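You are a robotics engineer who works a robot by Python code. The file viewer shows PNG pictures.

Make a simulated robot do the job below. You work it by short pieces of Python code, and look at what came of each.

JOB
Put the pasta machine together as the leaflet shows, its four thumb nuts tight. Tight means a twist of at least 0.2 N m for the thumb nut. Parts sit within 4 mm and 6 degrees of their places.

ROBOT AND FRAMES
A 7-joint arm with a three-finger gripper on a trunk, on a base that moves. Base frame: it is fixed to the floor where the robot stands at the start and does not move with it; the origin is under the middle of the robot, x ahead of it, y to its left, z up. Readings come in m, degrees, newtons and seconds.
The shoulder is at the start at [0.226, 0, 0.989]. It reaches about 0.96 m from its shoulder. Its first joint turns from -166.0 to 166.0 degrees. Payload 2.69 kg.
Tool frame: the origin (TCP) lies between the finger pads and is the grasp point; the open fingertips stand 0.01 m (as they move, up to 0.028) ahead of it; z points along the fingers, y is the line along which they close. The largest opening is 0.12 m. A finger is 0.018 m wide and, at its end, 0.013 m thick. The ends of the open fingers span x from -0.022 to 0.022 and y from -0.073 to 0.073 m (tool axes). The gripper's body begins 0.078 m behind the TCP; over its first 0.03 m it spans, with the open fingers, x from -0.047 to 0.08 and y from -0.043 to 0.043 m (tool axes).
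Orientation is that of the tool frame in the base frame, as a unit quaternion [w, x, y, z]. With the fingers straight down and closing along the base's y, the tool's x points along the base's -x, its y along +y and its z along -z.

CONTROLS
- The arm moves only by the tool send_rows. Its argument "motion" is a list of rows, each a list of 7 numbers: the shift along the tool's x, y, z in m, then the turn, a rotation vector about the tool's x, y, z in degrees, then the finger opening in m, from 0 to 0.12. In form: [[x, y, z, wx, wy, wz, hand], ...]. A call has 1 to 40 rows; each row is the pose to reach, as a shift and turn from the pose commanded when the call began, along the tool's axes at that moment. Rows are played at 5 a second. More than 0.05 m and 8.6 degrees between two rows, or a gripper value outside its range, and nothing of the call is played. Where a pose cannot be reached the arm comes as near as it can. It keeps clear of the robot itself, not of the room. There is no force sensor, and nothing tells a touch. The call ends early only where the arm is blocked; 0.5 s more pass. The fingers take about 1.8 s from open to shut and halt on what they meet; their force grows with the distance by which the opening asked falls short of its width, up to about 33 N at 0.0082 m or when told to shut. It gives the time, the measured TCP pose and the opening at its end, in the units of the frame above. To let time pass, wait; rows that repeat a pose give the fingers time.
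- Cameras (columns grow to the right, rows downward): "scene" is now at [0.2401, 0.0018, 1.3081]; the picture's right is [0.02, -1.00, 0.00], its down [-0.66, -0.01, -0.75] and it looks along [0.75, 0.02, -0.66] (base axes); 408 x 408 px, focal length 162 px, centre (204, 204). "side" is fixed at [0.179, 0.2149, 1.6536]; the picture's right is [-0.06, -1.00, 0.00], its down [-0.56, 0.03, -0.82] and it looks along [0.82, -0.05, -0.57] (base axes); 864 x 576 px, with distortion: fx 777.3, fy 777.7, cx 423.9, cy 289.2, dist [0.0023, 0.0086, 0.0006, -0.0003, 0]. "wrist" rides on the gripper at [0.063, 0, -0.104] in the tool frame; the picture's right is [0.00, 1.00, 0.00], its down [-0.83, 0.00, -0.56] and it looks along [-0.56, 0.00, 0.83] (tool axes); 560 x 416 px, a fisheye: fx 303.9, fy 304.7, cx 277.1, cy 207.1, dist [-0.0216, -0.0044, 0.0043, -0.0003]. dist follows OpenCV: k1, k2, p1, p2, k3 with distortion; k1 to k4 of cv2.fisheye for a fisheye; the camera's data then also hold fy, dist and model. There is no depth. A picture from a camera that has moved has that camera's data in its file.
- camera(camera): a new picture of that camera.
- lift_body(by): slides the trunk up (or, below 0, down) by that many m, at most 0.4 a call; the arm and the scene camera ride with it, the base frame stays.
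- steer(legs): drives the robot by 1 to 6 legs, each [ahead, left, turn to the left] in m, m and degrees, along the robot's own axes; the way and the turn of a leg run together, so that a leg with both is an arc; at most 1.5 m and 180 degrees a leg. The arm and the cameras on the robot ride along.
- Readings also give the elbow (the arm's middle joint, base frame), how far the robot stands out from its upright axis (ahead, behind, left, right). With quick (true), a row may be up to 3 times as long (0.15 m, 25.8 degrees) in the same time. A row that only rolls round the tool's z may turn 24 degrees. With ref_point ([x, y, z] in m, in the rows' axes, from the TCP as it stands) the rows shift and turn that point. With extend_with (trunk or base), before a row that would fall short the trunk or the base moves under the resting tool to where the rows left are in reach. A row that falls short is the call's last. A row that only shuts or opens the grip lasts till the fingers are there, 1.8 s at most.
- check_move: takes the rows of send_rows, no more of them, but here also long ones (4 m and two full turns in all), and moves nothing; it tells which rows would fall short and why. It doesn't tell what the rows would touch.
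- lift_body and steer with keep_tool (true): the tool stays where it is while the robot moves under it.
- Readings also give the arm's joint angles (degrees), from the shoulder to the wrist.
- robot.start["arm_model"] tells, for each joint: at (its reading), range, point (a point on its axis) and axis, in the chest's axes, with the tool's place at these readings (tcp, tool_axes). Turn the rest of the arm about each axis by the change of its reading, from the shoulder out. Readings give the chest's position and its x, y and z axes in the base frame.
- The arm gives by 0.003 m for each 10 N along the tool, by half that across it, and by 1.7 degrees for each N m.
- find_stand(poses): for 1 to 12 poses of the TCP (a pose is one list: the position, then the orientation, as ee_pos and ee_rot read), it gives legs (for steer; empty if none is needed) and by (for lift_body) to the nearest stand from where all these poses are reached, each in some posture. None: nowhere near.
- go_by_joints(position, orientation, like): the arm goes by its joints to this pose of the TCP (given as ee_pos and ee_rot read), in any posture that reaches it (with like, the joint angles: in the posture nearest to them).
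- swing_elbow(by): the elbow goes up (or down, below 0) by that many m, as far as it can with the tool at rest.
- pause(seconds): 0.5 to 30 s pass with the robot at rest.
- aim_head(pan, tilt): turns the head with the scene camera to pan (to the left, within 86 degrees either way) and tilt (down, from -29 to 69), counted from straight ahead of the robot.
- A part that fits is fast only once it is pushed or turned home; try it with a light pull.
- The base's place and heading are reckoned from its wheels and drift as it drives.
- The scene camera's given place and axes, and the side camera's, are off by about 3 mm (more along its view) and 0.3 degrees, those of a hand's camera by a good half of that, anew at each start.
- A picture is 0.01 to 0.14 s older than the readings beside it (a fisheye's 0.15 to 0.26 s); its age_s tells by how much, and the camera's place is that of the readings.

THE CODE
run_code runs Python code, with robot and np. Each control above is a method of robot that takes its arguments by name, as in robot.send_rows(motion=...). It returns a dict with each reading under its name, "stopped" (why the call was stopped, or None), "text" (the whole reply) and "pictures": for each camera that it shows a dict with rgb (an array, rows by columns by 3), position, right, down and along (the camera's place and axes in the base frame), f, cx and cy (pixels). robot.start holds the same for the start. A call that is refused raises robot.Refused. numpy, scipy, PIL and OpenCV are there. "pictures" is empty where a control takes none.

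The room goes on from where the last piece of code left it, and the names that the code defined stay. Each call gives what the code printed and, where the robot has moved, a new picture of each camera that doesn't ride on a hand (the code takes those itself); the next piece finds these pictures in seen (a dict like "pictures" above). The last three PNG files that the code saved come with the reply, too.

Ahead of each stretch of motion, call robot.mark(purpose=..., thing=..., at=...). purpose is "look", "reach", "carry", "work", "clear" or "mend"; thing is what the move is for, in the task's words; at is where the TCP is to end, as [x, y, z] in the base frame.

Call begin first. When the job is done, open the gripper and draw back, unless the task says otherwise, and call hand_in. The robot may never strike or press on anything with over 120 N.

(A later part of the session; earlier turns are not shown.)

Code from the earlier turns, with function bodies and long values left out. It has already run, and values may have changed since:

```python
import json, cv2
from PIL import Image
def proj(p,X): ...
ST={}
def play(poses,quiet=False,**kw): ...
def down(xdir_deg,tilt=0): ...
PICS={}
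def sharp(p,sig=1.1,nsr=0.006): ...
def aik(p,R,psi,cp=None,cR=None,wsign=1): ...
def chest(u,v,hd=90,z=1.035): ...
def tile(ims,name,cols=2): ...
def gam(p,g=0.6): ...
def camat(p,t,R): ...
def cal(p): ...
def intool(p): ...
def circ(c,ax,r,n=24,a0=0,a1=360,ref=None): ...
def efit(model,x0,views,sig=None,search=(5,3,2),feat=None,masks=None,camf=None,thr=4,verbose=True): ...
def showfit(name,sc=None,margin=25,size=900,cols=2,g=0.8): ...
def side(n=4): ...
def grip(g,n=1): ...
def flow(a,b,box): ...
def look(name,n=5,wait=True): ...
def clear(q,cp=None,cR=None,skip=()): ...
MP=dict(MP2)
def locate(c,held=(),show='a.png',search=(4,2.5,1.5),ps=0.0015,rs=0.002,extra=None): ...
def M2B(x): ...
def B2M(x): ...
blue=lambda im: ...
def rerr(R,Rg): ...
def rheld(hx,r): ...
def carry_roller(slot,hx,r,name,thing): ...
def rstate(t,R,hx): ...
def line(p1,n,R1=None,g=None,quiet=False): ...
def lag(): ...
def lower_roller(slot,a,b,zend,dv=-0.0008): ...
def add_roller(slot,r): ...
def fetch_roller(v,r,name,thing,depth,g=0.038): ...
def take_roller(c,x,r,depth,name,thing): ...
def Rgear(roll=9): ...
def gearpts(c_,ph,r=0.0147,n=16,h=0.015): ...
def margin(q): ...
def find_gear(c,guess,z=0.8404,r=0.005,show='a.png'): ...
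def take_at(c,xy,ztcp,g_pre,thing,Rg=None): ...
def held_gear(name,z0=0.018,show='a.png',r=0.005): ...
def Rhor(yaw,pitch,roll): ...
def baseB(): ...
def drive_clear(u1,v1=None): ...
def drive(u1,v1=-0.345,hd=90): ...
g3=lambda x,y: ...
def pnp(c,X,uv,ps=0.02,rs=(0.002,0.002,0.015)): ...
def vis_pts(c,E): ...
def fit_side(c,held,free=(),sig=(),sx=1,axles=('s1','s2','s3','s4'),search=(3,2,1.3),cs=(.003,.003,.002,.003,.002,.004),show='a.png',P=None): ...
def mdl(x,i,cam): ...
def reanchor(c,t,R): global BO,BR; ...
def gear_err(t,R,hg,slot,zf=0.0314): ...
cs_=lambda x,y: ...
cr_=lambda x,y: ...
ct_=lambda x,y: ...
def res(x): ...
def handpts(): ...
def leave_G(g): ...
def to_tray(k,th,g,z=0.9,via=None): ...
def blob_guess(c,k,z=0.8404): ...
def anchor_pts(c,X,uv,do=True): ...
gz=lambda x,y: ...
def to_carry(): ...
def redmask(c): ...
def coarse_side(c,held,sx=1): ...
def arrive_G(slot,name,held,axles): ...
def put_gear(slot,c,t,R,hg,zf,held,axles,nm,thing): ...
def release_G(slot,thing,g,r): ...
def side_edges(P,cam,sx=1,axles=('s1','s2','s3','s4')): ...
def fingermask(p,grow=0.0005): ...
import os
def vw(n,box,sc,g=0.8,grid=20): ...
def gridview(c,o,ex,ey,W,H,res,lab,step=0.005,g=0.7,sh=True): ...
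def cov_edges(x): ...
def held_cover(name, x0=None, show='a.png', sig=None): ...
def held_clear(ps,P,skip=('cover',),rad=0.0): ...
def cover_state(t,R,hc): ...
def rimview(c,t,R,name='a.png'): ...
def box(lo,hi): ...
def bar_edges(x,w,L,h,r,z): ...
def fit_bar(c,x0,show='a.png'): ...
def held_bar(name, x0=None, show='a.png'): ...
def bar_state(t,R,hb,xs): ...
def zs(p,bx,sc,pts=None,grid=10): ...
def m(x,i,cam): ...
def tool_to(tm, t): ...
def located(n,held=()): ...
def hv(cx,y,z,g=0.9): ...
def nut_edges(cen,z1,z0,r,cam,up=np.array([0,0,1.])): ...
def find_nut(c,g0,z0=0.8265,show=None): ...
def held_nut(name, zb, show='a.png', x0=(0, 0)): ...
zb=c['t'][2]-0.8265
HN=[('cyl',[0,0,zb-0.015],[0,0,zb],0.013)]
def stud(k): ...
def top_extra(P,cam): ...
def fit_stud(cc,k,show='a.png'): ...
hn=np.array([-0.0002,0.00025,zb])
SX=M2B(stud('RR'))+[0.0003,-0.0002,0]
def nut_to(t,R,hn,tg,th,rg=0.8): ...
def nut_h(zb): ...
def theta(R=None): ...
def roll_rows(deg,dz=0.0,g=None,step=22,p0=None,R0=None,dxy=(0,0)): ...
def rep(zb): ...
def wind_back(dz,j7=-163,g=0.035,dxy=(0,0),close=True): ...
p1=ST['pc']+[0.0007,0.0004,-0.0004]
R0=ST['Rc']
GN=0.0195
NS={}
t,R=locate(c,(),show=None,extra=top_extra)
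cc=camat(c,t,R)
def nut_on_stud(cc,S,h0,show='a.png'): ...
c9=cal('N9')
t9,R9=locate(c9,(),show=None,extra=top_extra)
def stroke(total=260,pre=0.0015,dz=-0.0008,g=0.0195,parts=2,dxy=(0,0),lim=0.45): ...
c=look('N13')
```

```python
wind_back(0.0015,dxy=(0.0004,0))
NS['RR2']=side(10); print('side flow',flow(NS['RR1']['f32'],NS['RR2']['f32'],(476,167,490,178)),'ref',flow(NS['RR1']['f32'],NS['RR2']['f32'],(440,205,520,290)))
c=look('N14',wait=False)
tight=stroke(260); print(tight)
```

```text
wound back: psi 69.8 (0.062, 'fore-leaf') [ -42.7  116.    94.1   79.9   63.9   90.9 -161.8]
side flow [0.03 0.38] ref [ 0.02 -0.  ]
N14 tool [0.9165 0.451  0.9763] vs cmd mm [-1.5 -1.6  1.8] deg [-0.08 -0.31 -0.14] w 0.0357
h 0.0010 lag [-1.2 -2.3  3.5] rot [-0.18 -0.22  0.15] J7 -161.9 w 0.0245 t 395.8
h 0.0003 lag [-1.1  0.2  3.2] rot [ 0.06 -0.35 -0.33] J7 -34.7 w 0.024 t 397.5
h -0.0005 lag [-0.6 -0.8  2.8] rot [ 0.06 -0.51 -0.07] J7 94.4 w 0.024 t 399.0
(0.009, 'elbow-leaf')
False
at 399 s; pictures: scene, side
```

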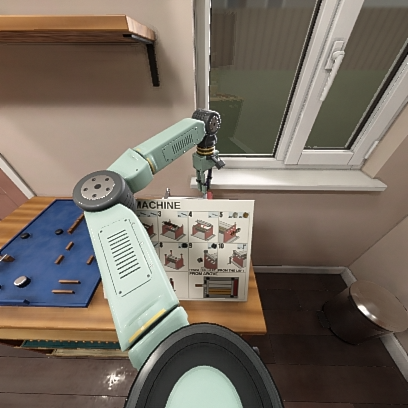

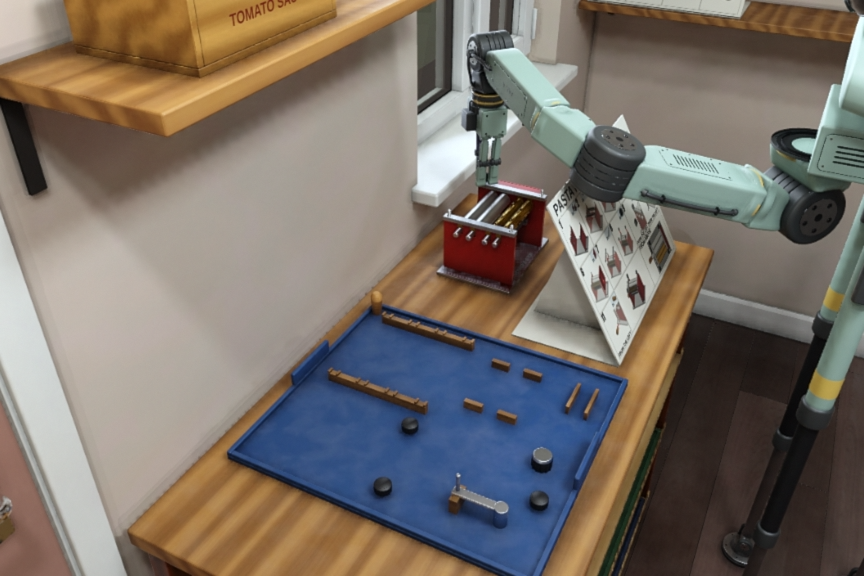

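```python
wind_back(0.0018)
NS['RR3']=side(10); print('side flow',flow(NS['RR2']['f32'],NS['RR3']['f32'],(476,167,490,178)),'ref',flow(NS['RR2']['f32'],NS['RR3']['f32'],(440,205,520,290)))
c=look('N15',wait=False)
tight=stroke(260,parts=3); print(tight)
c=look('N16'); vw('N16',(220,110,330,215),8,0.5,10).save('a.png')
```

```text
wound back: psi 73.4 (0.055, 'elbow-leaf') [ -42.9  113.5   91.4   80.3   67.    92.7 -163.1]
side flow [-0.02  0.39] ref [-0.02  0.01]
N15 tool [0.9176 0.4519 0.9755] vs cmd mm [-0.4 -0.6  1.5] deg [-0.08 -0.1   0.15] w 0.0352
h 0.0002 lag [-0.7 -1.   3.2] rot [-0.09  0.1  -0.28] J7 -162.7 w 0.0245 t 404.1
h -0.0001 lag [-1.  -0.1  3.1] rot [ 0.28 -0.11  0.32] J7 -78.5 w 0.0245 t 405.4
h 0.0006 lag [-1.6 -0.4  4.1] rot [ 0.29 -0.32  0.31] J7 7.1 w 0.0245 t 406.6
(0.008, 'elbow-leaf')
h -0.0022 lag [-0.5 -1.8  1.6] rot [ 0.2  -0.42 -0.2 ] J7 94.0 w 0.0245 t 407.7
(0.002, 'elbow-leaf')
False
N16 tool [0.9178 0.4518 0.9735] vs cmd mm [-0.1 -0.8  1.9] deg [ 0.3  -0.36 -0.32] w 0.0245
at 408 s; pictures: scene, side, a.png
```

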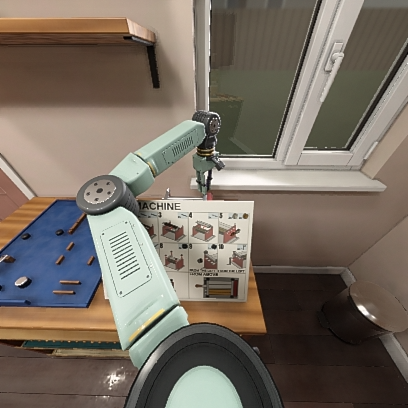

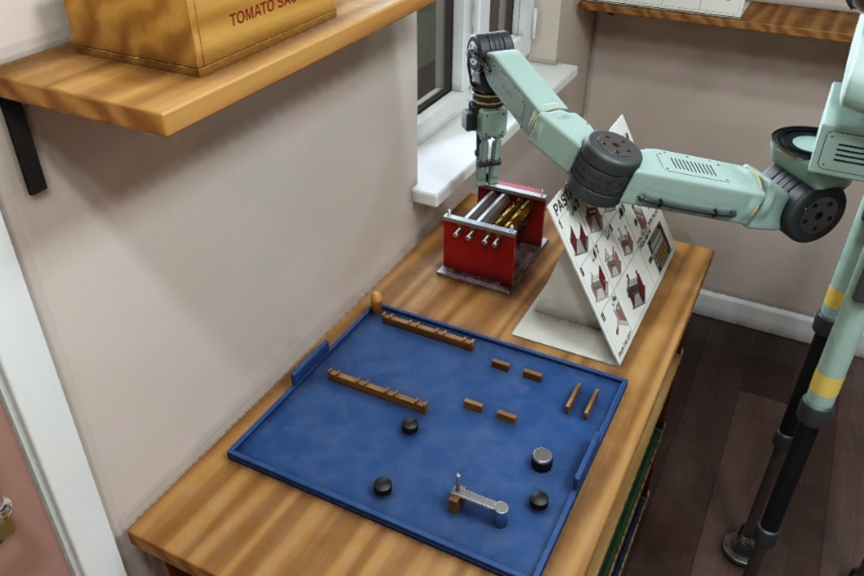

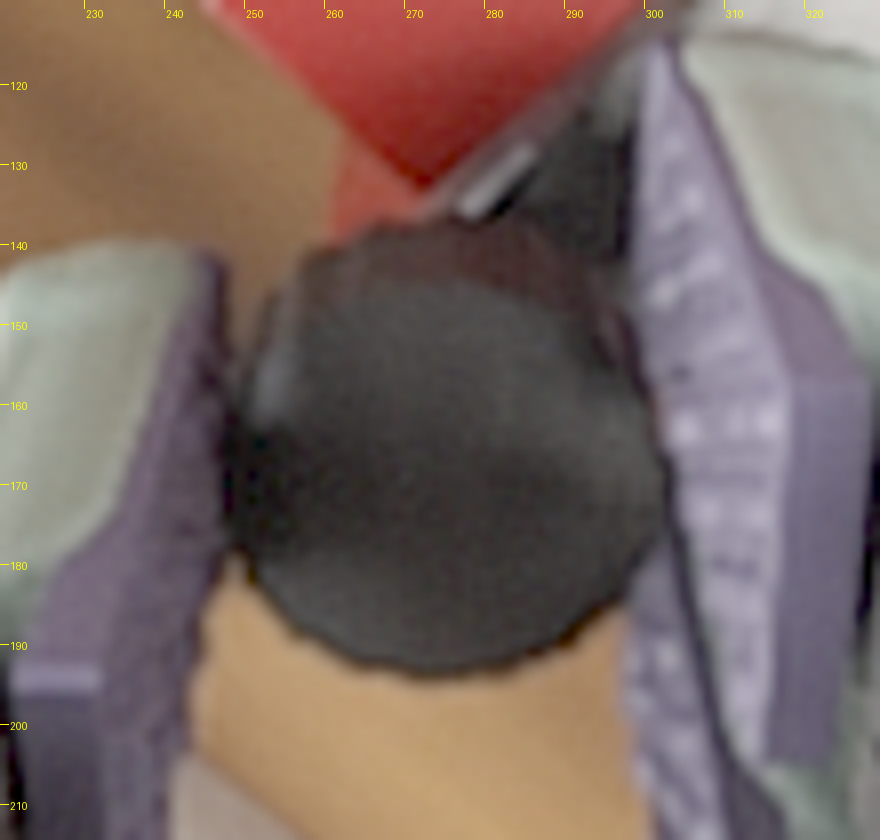

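```python
wind_back(0.0015,j7=-150)
NS['RR4']=side(10); print('side flow',flow(NS['RR3']['f32'],NS['RR4']['f32'],(476,167,490,178)),'leaflet',flow(NS['RR3']['f32'],NS['RR4']['f32'],(560,210,640,330)))
grip(0.0); c=look('N17',n=8,wait=True); r0=rerr(ST['R'],ST['Rc'])[2]; print('at rest',r0,ST['q'])
for k in range(3):
    play(roll_rows(8),quiet=True); print(rerr(ST['R'],ST['Rc']),ST['q'],ST['w'])
    c=look('N18%d'%k,n=8)
def flute(n,cen=None,ang=(120,240)):
    p=PICS[n]; ci=intool(p); x=held_nut2(n); a=np.radians(np.arange(0,360,1.0)); rr=np.arange(0.0105,0.0140,0.0001)
    X=np.stack([x[0]+rr[:,None]*np.cos(a),x[1]+rr[:,None]*np.sin(a),np.full((len(rr),len(a)),x[2]-0.012)],-1); u=proj(ci,X.reshape(-1,3)).reshape(len(rr),len(a),2).astype(np.float32)
    return cv2.remap(sharp(p,1.0,0.008)['rgb'],u[...,0],u[...,1],cv2.INTER_CUBIC)
def held_nut2(name,z0=0.027,show=None):
    def model(x,i,cam): return np.vstack([circ([x[0],x[1],x[2]-0.012],[0,0,1],0.0123,16,125,235,ref=[1,0,0]),circ([x[0],x[1],x[2]],[0,0,1],0.0123,14,-45,45,ref=[1,0,0])])
    x=efit(model,[0,0.0002,z0],[intool(name)],[.003,.002,.0002],search=(4,2,1.3),masks=[None],verbose=False)
    if show: showfit(show,margin=30,size=800,g=0.55)
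    return x
ims=[Image.fromarray((255*(flute(n)/255.)**0.6).astype(np.uint8)).resize((1440,140),Image.BICUBIC) for n in ('N17','N180','N181','N182')]
tile(ims,'a.png',1); tile([vw(n,(235,125,315,205),6,0.5,10) for n in ('N17','N180','N181','N182')],'b.png',4)
```

```text
wound back: psi 73.9 (0.052, 'fore-leaf') [ -42.9  113.3   90.9   80.2   67.2   93.2 -149.6]
side flow [0.3  0.23] leaflet [0.   0.02]
t 413.2 p [0.9158 0.4515 0.9745] err mm [-2.1 -1.1  1.4] deg [-0.15 -0.22  0.2 ] w 0.0242 q [ -42.9  113.2   90.9   80.1   67.1   93.2 -149.5] elbow [0.724 0.147 1.176] chest z 1.035
N17 tool [0.9173 0.4511 0.9742] vs cmd mm [-0.7 -1.4  1.1] deg [-0.07 -0.44  0.02] w 0.0242
at rest 0.2 [ -42.9  113.3   90.9   80.2   67.2   93.2 -149.5]
[-0.02 -0.18  0.16] [ -42.9  112.7   90.1   80.2   67.8   93.7 -141.8] 0.0242
N180 tool [0.9171 0.4513 0.9746] vs cmd mm [-0.8 -1.3  1.4] deg [-0.13 -0.38  0.11] w 0.0242
[-0.11 -0.22  0.07] [ -43.   112.1   89.4   80.2   68.5   94.2 -133.9] 0.0242
N181 tool [0.9173 0.4514 0.9747] vs cmd mm [-0.7 -1.2  1.5] deg [-0.13 -0.41 -0.03] w 0.0242
[-0.09 -0.22 -0.03] [ -42.9  111.5   88.8   80.2   69.2   94.7 -126. ] 0.0242
N182 tool [0.9175 0.4507 0.9747] vs cmd mm [-0.4 -1.9  1.6] deg [-0.05 -0.41 -0.15] w 0.0242
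at 417 s; pictures: scene, side, a.png, b.png
```

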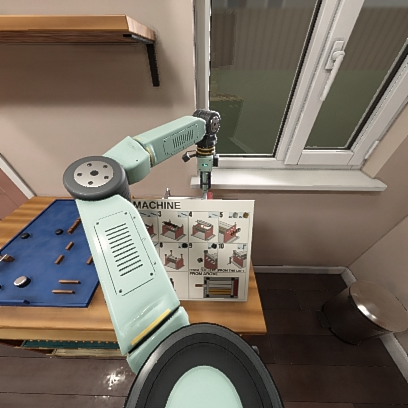

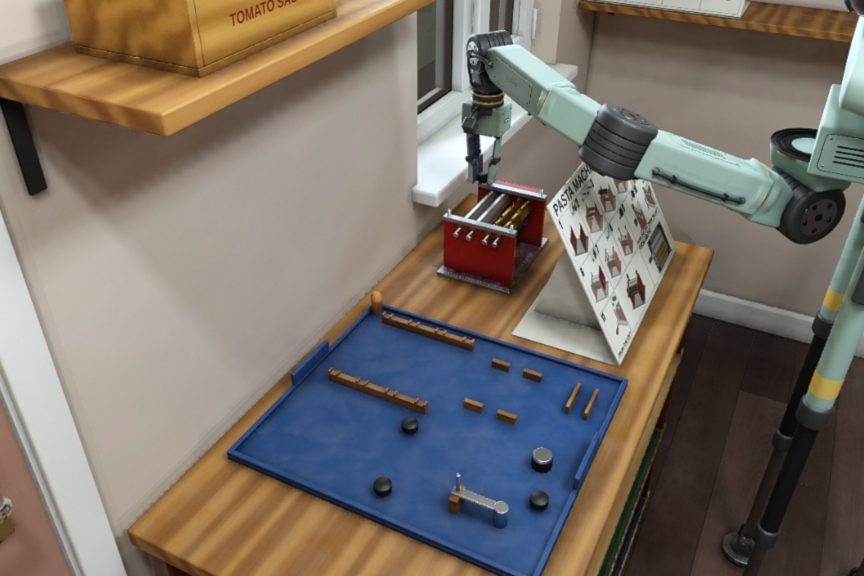

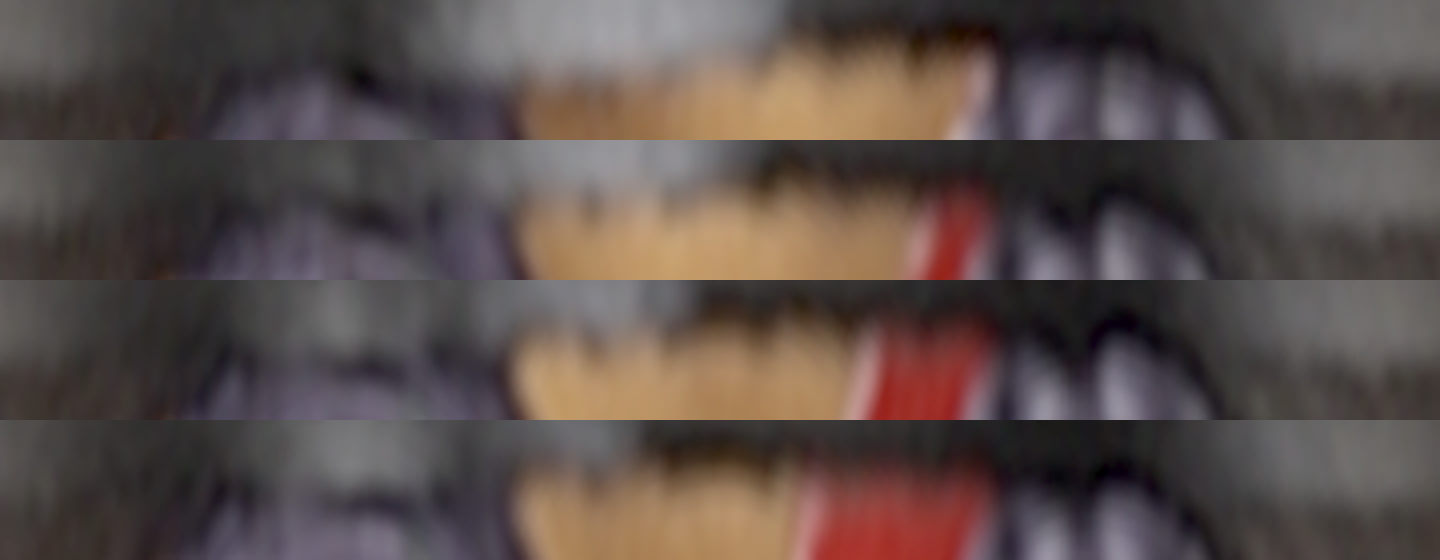

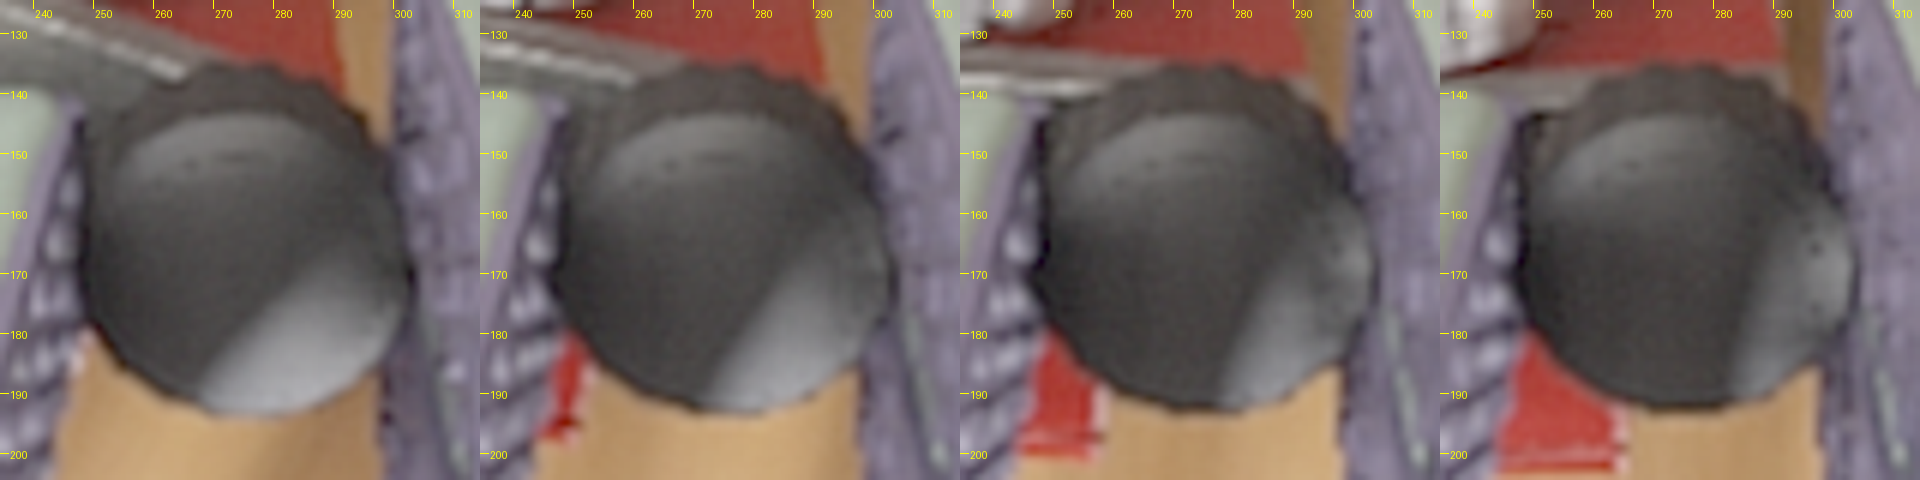

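```python
play(roll_rows(70),quiet=True); rep(zb); print(clear(ST['q'],skip=('machine',)))
if rerr(ST['R'],ST['Rc'])[2]<0.5:
    play(roll_rows(70),quiet=True); rep(zb); print(clear(ST['q'],skip=('machine',)))
c=look('N19',n=8); tile([vw(n,(235,125,315,205),7,0.5,10) for n in ('N182','N19')],'b.png',4)
```

```text
h -0.0011 lag [-2.6 -1.1  1.2] rot [ 0.14 -0.35  0.03] J7 -57.4 w 0.0242 t 418.3
(0.022, 'elbow-leaf')
h -0.0011 lag [-2.2 -1.   1.2] rot [-0.02 -0.25 -0.08] J7 11.8 w 0.0242 t 419.7
(0.005, 'elbow-leaf')
N19 tool [0.9156 0.4522 0.9739] vs cmd mm [-2.3 -0.4  0.8] deg [ 0.04 -0.13 -0.07] w 0.0242
at 420 s; pictures: scene, side
```

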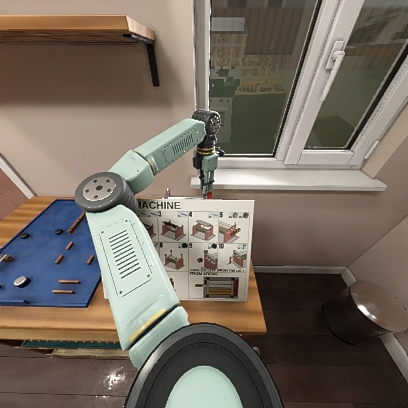

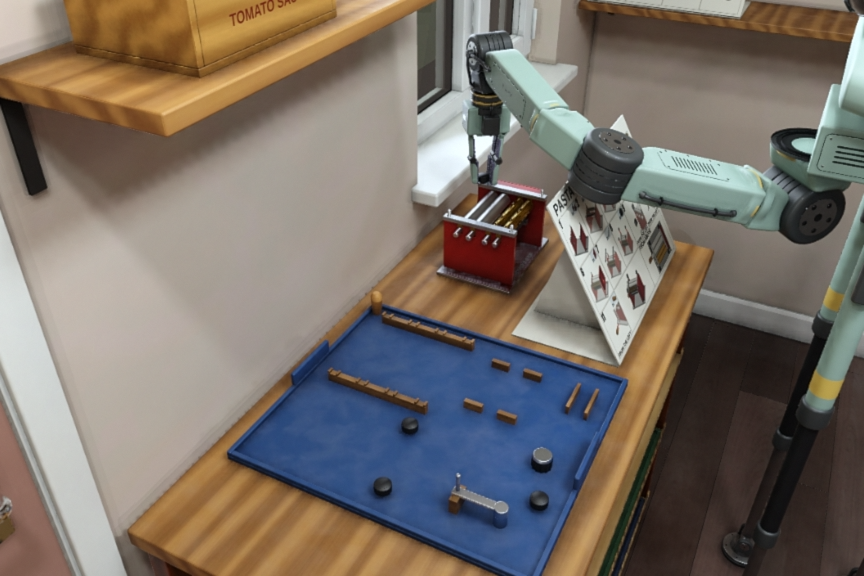

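```python
def worst_clear(k,u0,v0,z=0.974):
    cp,cR=chest(u0,v0,z=1.035); p_=M2B(stud(k)); p_[2]=z; best=(9,'')
    for psi in range(68,100,2):
        q=aik(p_,down(0),psi,cp,cR,1)
        if q is None: return None
        if q[5]>104.5: break
        best=min(best,clear(q,cp,cR,skip=('machine',)))
    return best[0],psi
for k in ('RR','RF','LR','LF'):
    print(k)
    for v0 in (-0.32,-0.345,-0.39,-0.44):
        print('  ',v0,[(u0,worst_clear(k,u0,v0)) for u0 in ((0.5,0.6,0.7,0.8,0.92,1.0,1.1) if k[0]=='L' else (0.6,0.8,0.92,1.0,1.1,1.2,1.3))])
```

```text
RR
   -0.32 [(0.6, (-0.028, 94)), (0.8, (-0.035, 94)), (0.92, (-0.016, 94)), (1.0, (0.002, 94)), (1.1, (0.01, 94)), (1.2, (0.014, 94)), (1.3, (0.012, 94))]
   -0.345 [(0.6, (-0.031, 94)), (0.8, (-0.032, 94)), (0.92, (-0.005, 94)), (1.0, (0.005, 94)), (1.1, (0.012, 94)), (1.2, (0.015, 94)), (1.3, (0.01, 94))]
   -0.39 [(0.6, (-0.005, 94)), (0.8, (-0.01, 94)), (0.92, (0.005, 94)), (1.0, (0.009, 94)), (1.1, (0.015, 94)), (1.2, (0.016, 94)), (1.3, None)]
   -0.44 [(0.6, None), (0.8, (0.008, 94)), (0.92, (0.012, 94)), (1.0, (0.015, 94)), (1.1, (0.017, 94)), (1.2, None), (1.3, None)]
RF
   -0.32 [(0.6, (-0.003, 94)), (0.8, (-0.017, 94)), (0.92, (0.022, 94)), (1.0, (0.035, 94)), (1.1, (0.045, 94)), (1.2, (0.048, 94)), (1.3, (0.049, 94))]
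   -0.345 [(0.6, (-0.011, 94)), (0.8, (-0.008, 94)), (0.92, (0.026, 94)), (1.0, (0.037, 94)), (1.1, (0.046, 94)), (1.2, (0.049, 94)), (1.3, (0.049, 94))]
   -0.39 [(0.6, (-0.014, 94)), (0.8, (0.015, 94)), (0.92, (0.032, 94)), (1.0, (0.04, 94)), (1.1, (0.047, 94)), (1.2, (0.049, 94)), (1.3, (0.049, 94))]
   -0.44 [(0.6, (0.018, 94)), (0.8, (0.027, 94)), (0.92, (0.038, 94)), (1.0, (0.043, 94)), (1.1, (0.048, 94)), (1.2, (0.05, 94)), (1.3, (0.049, 94))]
LR
   -0.32 [(0.5, (0.048, 94)), (0.6, (0.048, 94)), (0.7, (0.037, 94)), (0.8, (0.007, 94)), (0.92, (0.008, 94)), (1.0, (0.013, 94)), (1.1, (0.015, 94))]
   -0.345 [(0.5, (0.048, 94)), (0.6, (0.048, 94)), (0.7, (0.025, 94)), (0.8, (0.003, 94)), (0.92, (0.01, 94)), (1.0, (0.014, 94)), (1.1, (0.015, 94))]
   -0.39 [(0.5, (0.025, 94)), (0.6, (0.021, 94)), (0.7, (0.006, 94)), (0.8, (0.007, 94)), (0.92, (0.014, 94)), (1.0, (0.015, 94)), (1.1, None)]
   -0.44 [(0.5, None), (0.6, (0.009, 94)), (0.7, (0.009, 94)), (0.8, (0.014, 94)), (0.92, (0.016, 94)), (1.0, None), (1.1, None)]
LF
   -0.32 [(0.5, (0.054, 94)), (0.6, (0.051, 94)), (0.7, (0.035, 94)), (0.8, (0.03, 94)), (0.92, (0.043, 94)), (1.0, (0.047, 94)), (1.1, (0.049, 94))]
   -0.345 [(0.5, (0.054, 94)), (0.6, (0.044, 94)), (0.7, (0.032, 94)), (0.8, (0.032, 94)), (0.92, (0.044, 94)), (1.0, (0.048, 94)), (1.1, (0.049, 94))]
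   -0.39 [(0.5, (0.042, 94)), (0.6, (0.035, 94)), (0.7, (0.03, 94)), (0.8, (0.036, 94)), (0.92, (0.046, 94)), (1.0, (0.048, 94)), (1.1, (0.05, 94))]
   -0.44 [(0.5, (0.032, 94)), (0.6, (0.03, 94)), (0.7, (0.033, 94)), (0.8, (0.04, 94)), (0.92, (0.047, 94)), (1.0, (0.049, 94)), (1.1, (0.05, 94))]
at 420 s; pictures: none, as the robot has not moved
```

```python
wind_back(0.0008,j7=-166,dxy=(0.0005,0))
NS['RR5']=side(10); print('side flow since RR3',flow(NS['RR3']['f32'],NS['RR5']['f32'],(476,167,490,178)))
tile([zs(gam(sharp(NS[k],0.9,0.01),0.6),(468,162,498,190),14) for k in ('RR1','RR2','RR3','RR5')],'a.png',4)
tight=stroke(160,pre=0.0003,dz=-0.0004,g=0.0,parts=2); print(tight)
c=look('N20',n=8); tile([vw(n,(235,125,315,205),7,0.5,10) for n in ('N19','N20')],'b.png',2)
```

```text
wound back: psi 72.5 (0.056, 'fore-leaf') [ -42.8  114.1   92.1   80.    66.    92.3 -164.7]
side flow since RR3 [0.25 0.48]
h 0.0016 lag [-0.7 -0.5  3.4] rot [-0.26 -0.53  0.23] J7 -164.6 w 0.0243 t 424.3
h 0.0013 lag [-1.1 -0.9  3.3] rot [ 0.   -0.15 -0.41] J7 -86.2 w 0.0243 t 425.6
h 0.0005 lag [-1.3 -1.2  2.7] rot [ 0.08 -0.57 -0.01] J7 -7.7 w 0.0243 t 426.8
(0.009, 'elbow-leaf')
False
N20 tool [0.9174 0.4512 0.9754] vs cmd mm [-1.1 -1.3  2.2] deg [-0.05 -0.29 -0.29] w 0.0243
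at 427 s; pictures: scene, side, a.png, b.png
```

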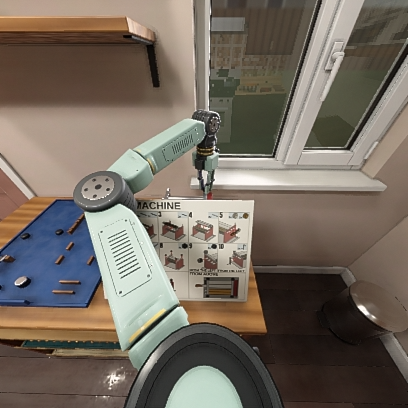

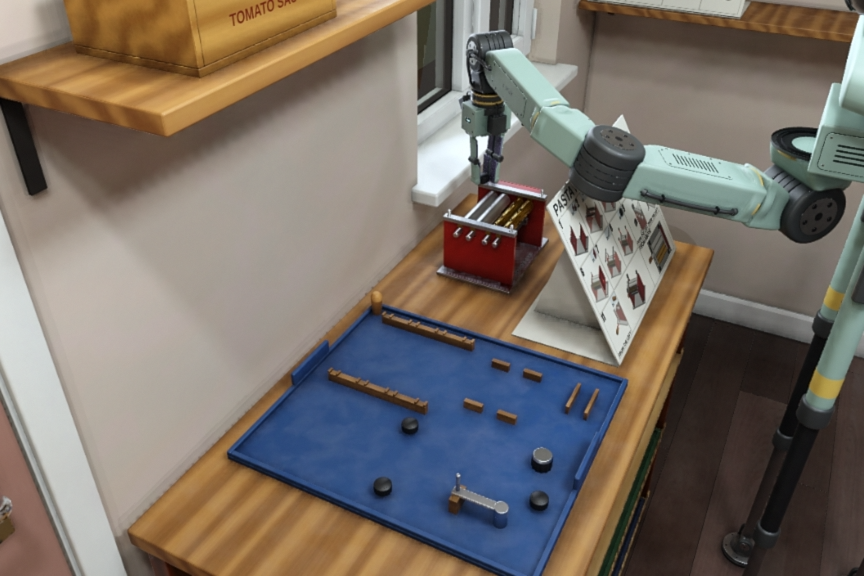

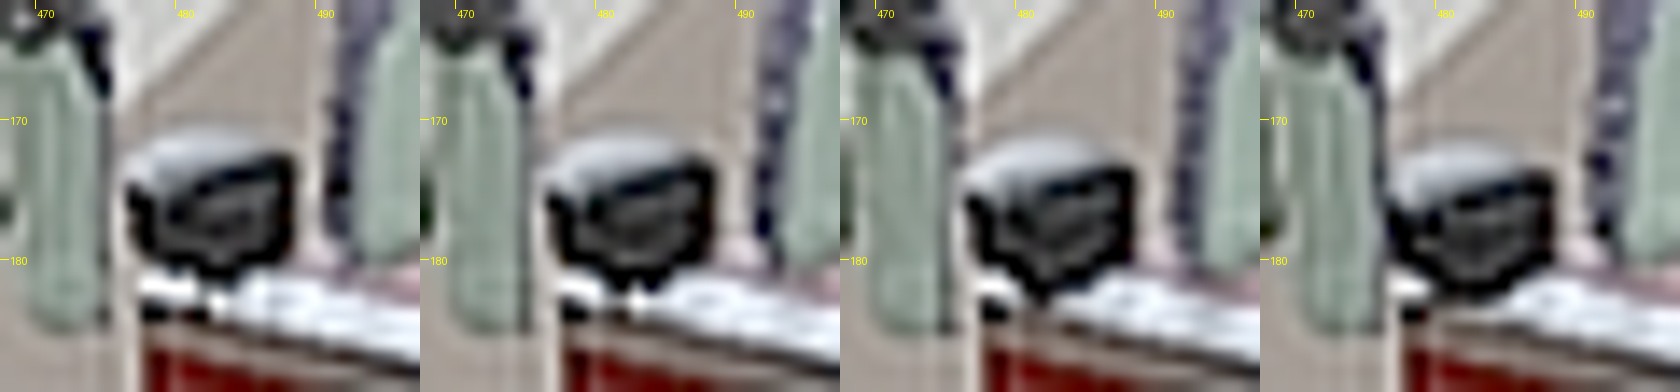

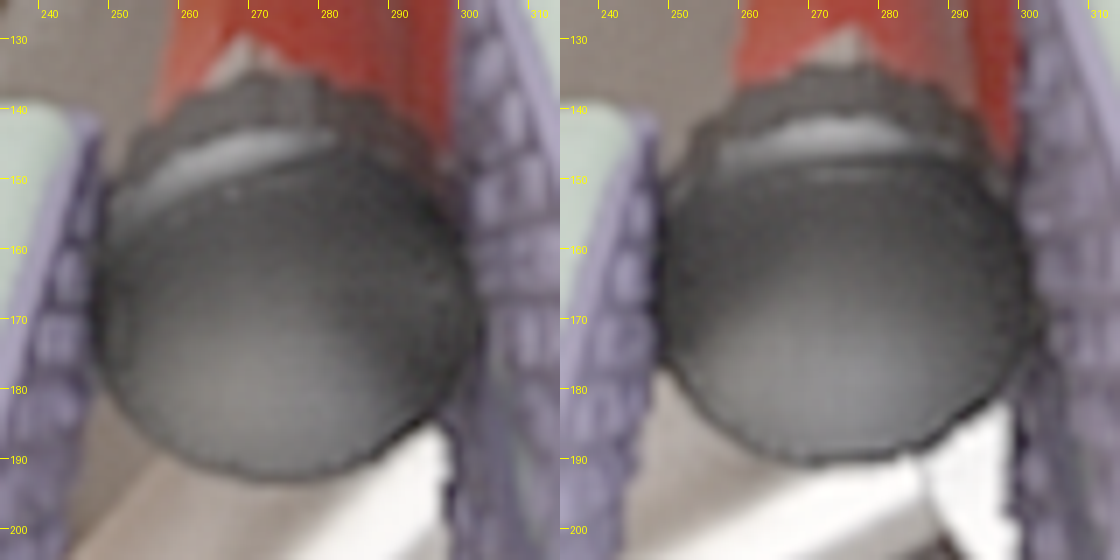

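```python
wind_back(0.0004,j7=-166,dxy=(0.0,0))
NS['RR6']=side(10); print('side flow',flow(NS['RR5']['f32'],NS['RR6']['f32'],(478,167,490,178)),flow(NS['RR3']['f32'],NS['RR6']['f32'],(478,167,490,178)),flow(NS['RR3']['f32'],NS['RR5']['f32'],(478,167,490,178)))
tile([zs(gam(sharp(NS[k],0.9,0.01),0.6),(468,162,498,190),14) for k in ('RR3','RR5','RR6')],'a.png',4)
grip(0.0); c=look('N21',n=8)
play(roll_rows(76,-0.0002),quiet=True); rep(zb); c=look('N22',n=8)
tile([vw(n,(235,125,315,205),7,0.5,10) for n in ('N21','N22')],'b.png',2)
```

```text
wound back: psi 71.8 (0.058, 'fore-leaf') [ -42.8  114.6   92.5   80.3   65.7   91.9 -164.8]
side flow [0.04 0.23] [0.09 0.57] [-0.14  0.52]
t 430.6 p [0.9169 0.4502 0.9736] err mm [-1.6 -2.3 -0. ] deg [-0.08 -0.16  0.15] w 0.0242 q [ -42.8  114.6   92.5   80.2   65.7   92.  -164.8] elbow [0.725 0.148 1.185] chest z 1.036
N21 tool [0.9174 0.4505 0.9741] vs cmd mm [-1.  -2.   0.5] deg [-0.1  -0.29  0.07] w 0.0242
h -0.0019 lag [-2.1 -2.3  0.1] rot [ 0.08 -0.39 -0.11] J7 -90.7 w 0.0242 t 432.4
N22 tool [0.9171 0.4506 0.9742] vs cmd mm [-1.3 -2.   0.7] deg [ 0.11 -0.38 -0.23] w 0.0242
at 433 s; pictures: scene, side, a.png, b.png
```

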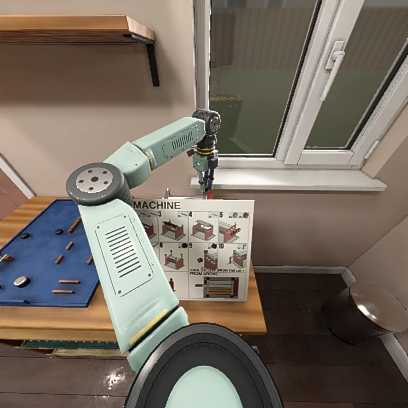

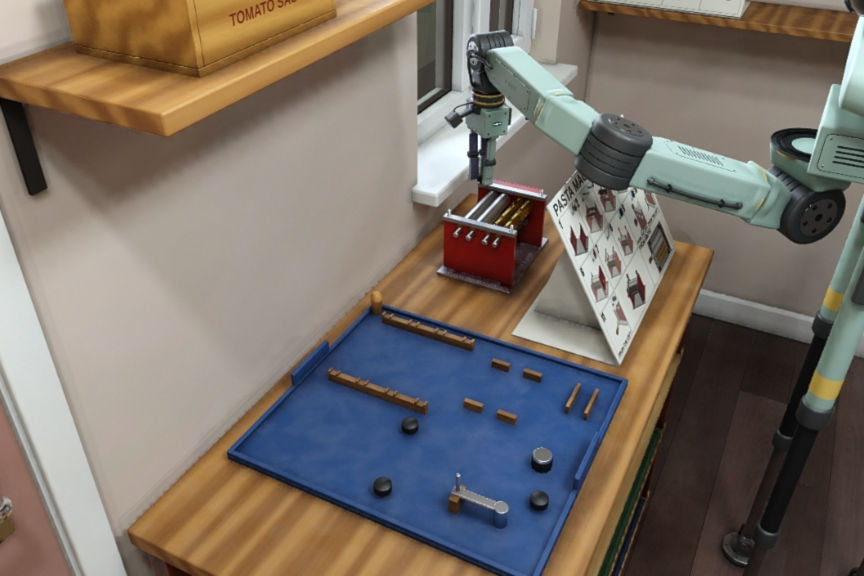

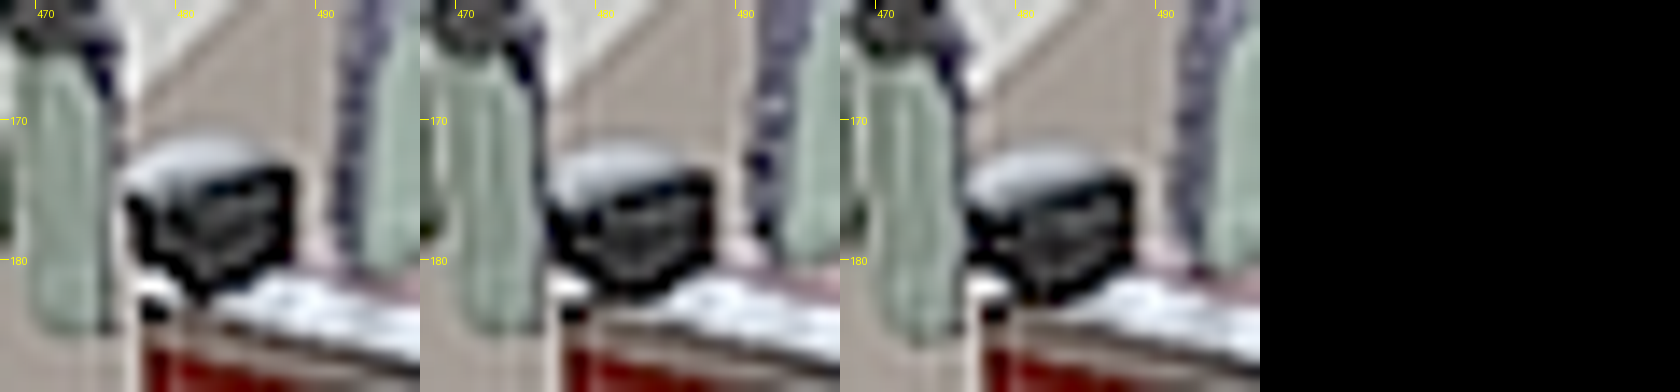

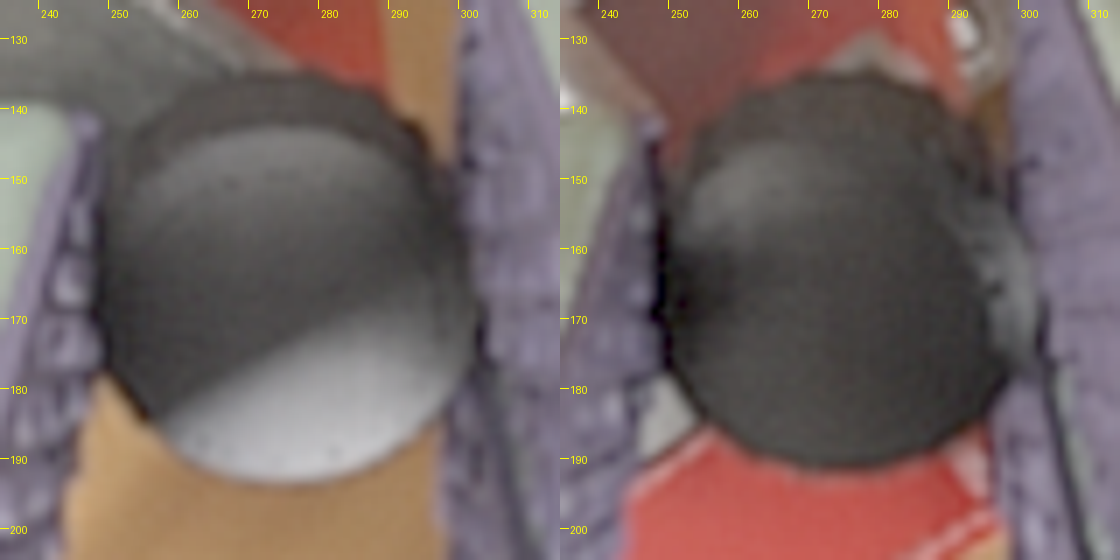

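```python
play(roll_rows(84,-0.0002),quiet=True); rep(zb); print(clear(ST['q'],skip=('machine',)))
tight=rerr(ST['R'],ST['Rc'])[2]>0.45; n=6
while not tight and n<8:
    wind_back(0.0008,j7=-166,dxy=(0.0,0.0003)); n+=1
    NS['RR%d'%n]=side(10); f=flow(NS['RR%d'%(n-1)]['f32'],NS['RR%d'%n]['f32'],(478,167,490,178)); print('side flow',f)
    if f[1]<0.1: break
    tight=stroke(160,pre=0.0002,dz=-0.0004,g=0.0,parts=2)
print(tight,n)
c=look('N23',n=8); tile([vw('N23',(235,125,315,205),7,0.5,10)]+[zs(gam(sharp(NS[k],0.9,0.01),0.6),(468,162,498,190),14) for k in ('RR6','RR%d'%n)],'b.png',3)
```

```text
h -0.0003 lag [-1.1 -0.6  1.9] rot [ 0.25 -0.42  0.63] J7 -8.4 w 0.0242 t 434.0
(0.007, 'elbow-leaf')
True 6
N23 tool [0.9174 0.4523 0.975 ] vs cmd mm [-1.  -0.2  1.7] deg [ 0.26 -0.3   0.04] w 0.0242
at 435 s; pictures: scene, side, b.png
```

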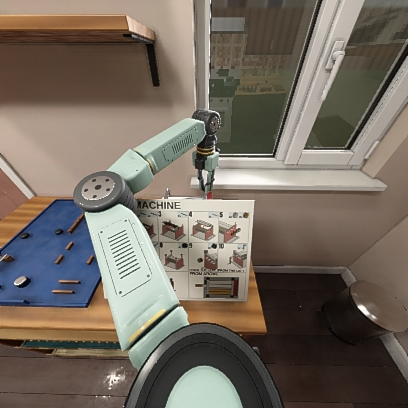

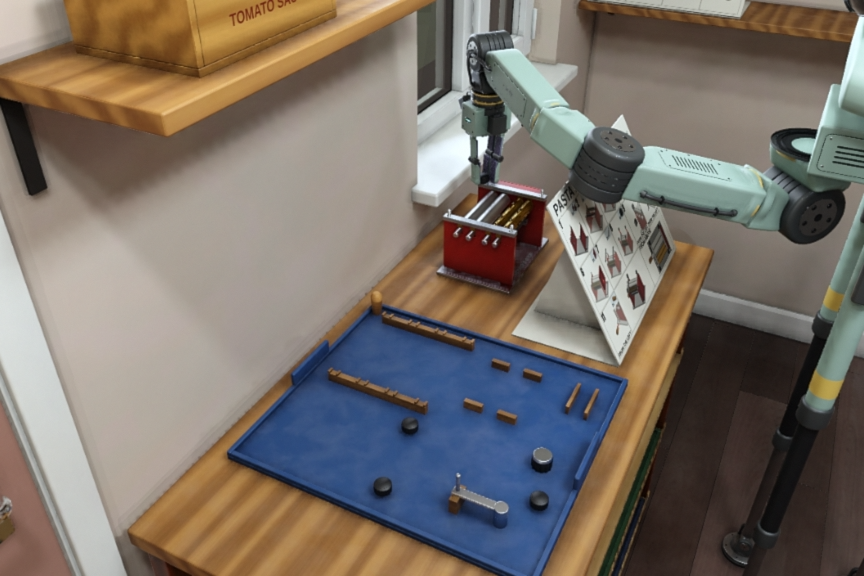

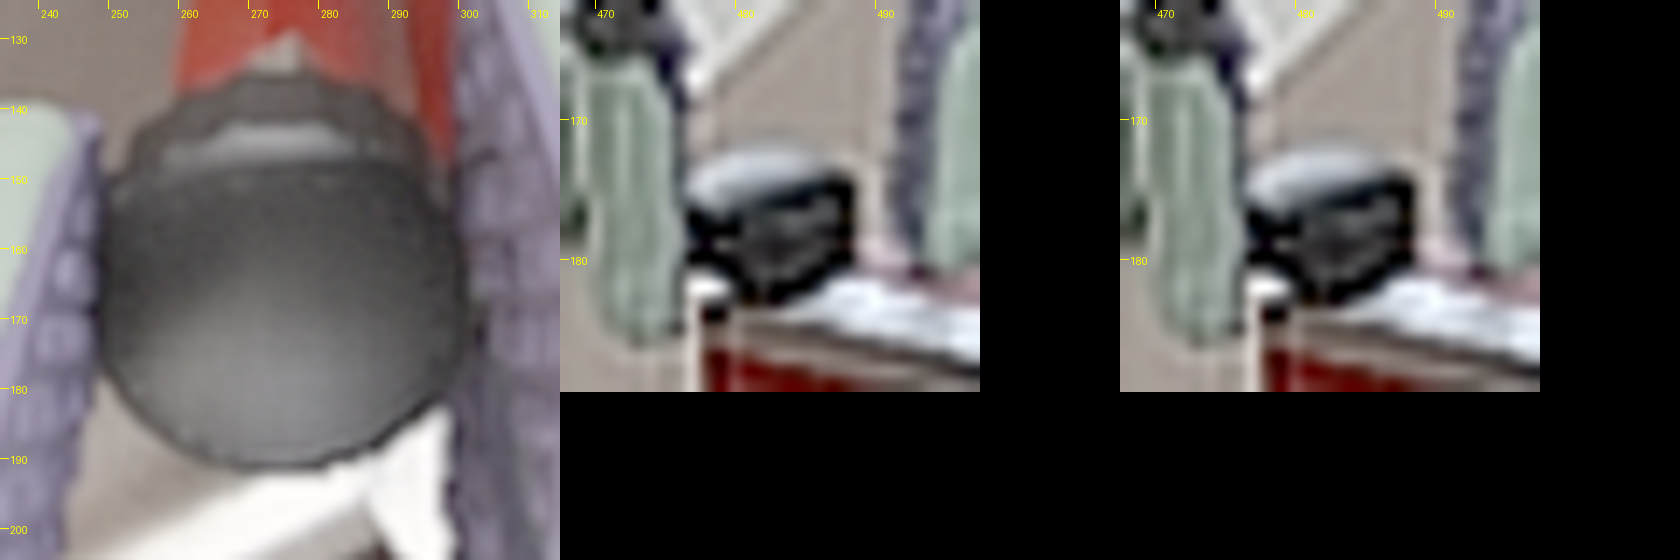

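```python
for k in range(2):
    play(roll_rows(9),quiet=True); print(rerr(ST['R'],ST['Rc']),ST['q'],ST['w'],ST['r']['time'],clear(ST['q'],skip=('machine',)))
    c=look('N24%d'%k,n=8)
tile([vw(n,(240,125,310,200),9,0.5,10) for n in ('N23','N240','N241')],'b.png',3)
```

```text
[ 0.35 -0.38  0.51] [-42.3 103.9  79.8  80.3  78.  101.9   0.6] 0.0242 435.1 (0.005, 'elbow-leaf')
N240 tool [0.9172 0.4515 0.9744] vs cmd mm [-1.3 -1.   1.2] deg [ 0.24 -0.36 -0.05] w 0.0242
[ 0.19 -0.39  0.45] [-42.2 103.5  79.4  80.3  78.5 102.2   9.6] 0.0242 436.1 (0.004, 'elbow-leaf')
N241 tool [0.9173 0.4516 0.9746] vs cmd mm [-1.1 -1.   1.4] deg [ 0.17 -0.23 -0.15] w 0.0242
at 437 s; pictures: scene, side, b.png
```

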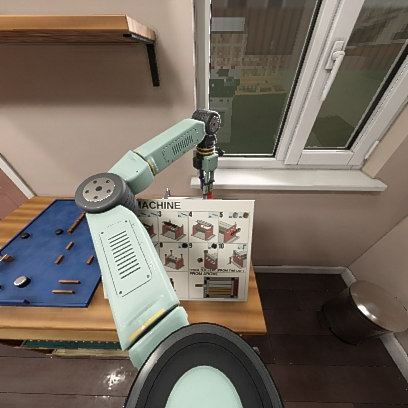

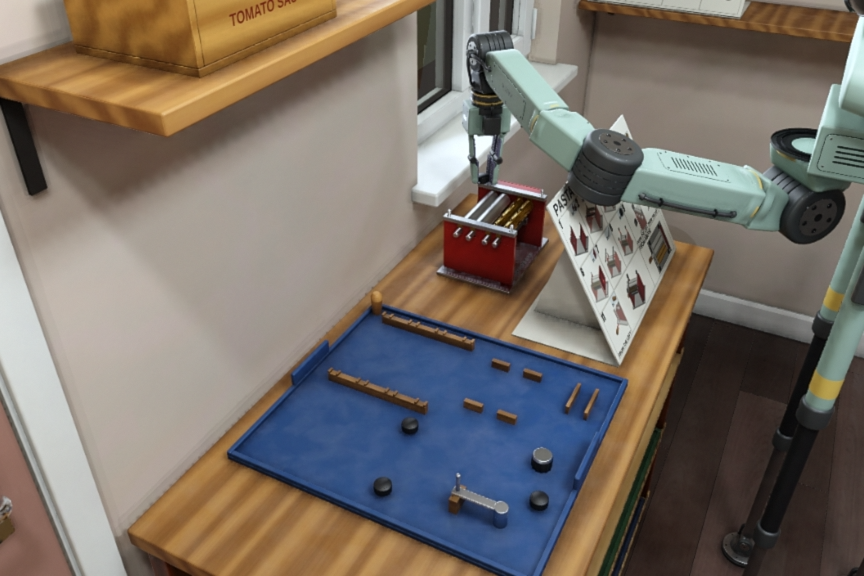

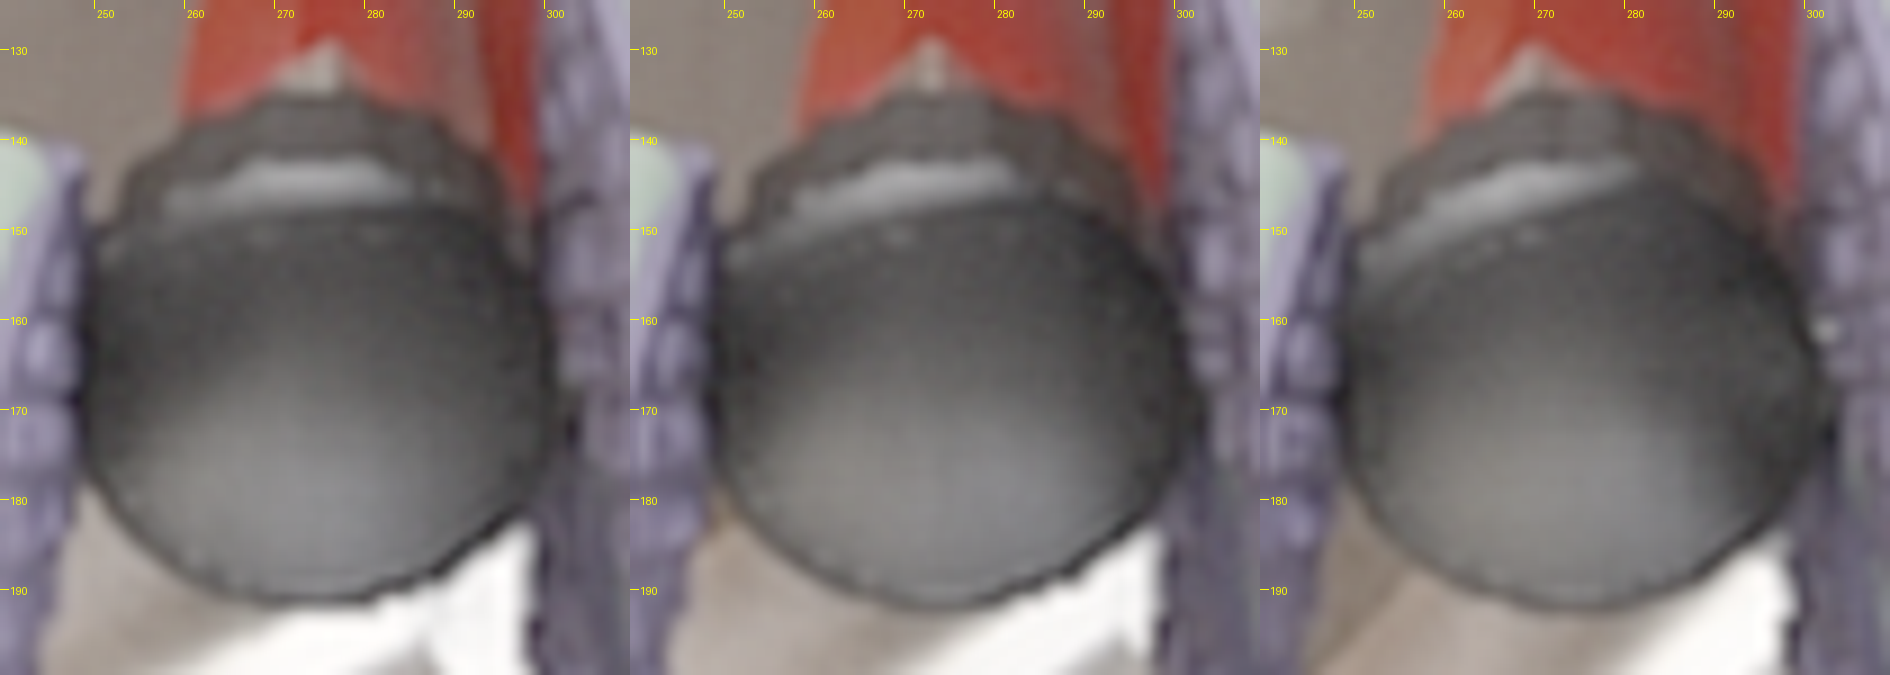

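```python
wind_back(0.0006,j7=-150)
NS['RR7']=side(10); print('side flow',flow(NS['RR6']['f32'],NS['RR7']['f32'],(478,167,490,178)))
grip(0.0); c=look('N25',n=8); nm=['N25']
for k in range(3):
    play(roll_rows(27),quiet=True); e=rerr(ST['R'],ST['Rc']); print(e,ST['q'][6],ST['w'],ST['r']['time'],(lag()*1000).round(1))
    c=look('N26%d'%k,n=8); nm.append('N26%d'%k)
    if e[2]>0.9: break
tile([vw(n,(240,125,310,200),7,0.5,10) for n in nm],'b.png',4)
```

```text
wound back: psi 74.1 (0.053, 'elbow-leaf') [ -43.   113.1   90.7   80.5   67.6   93.  -149.1]
side flow [-0.03  0.14]
t 440.0 p [0.917  0.4504 0.9762] err mm [-1.4 -2.2  2.4] deg [ 0.32 -0.14  0.13] w 0.024 q [ -43.1  113.    90.7   80.6   67.6   93.  -149.1] elbow [0.722 0.149 1.176] chest z 1.037
N25 tool [0.9177 0.4507 0.9757] vs cmd mm [-0.7 -1.9  1.8] deg [ 0.2  -0.27  0.09] w 0.024
[-0.08 -0.23  0.76] -123.3 0.0244 441.4 [-2.8 -1.5  1.4]
N260 tool [0.9166 0.4508 0.9756] vs cmd mm [-1.8 -1.8  1.7] deg [-0.13 -0.32  0.28] w 0.0244
[ 0.09 -0.15  0.5 ] -96.7 0.024 442.7 [-2.6 -1.3  1.4]
N261 tool [0.9171 0.4511 0.9755] vs cmd mm [-1.3 -1.4  1.6] deg [-0.08 -0.22  0.2 ] w 0.024
[ 0.05 -0.18  0.41] -70.1 0.024 444.1 [-2.5 -1.2  1.4]
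N262 tool [0.9163 0.4514 0.9752] vs cmd mm [-2.1 -1.2  1.4] deg [-0.06 -0.12  0.  ] w 0.024
at 445 s; pictures: scene, side, b.png
```

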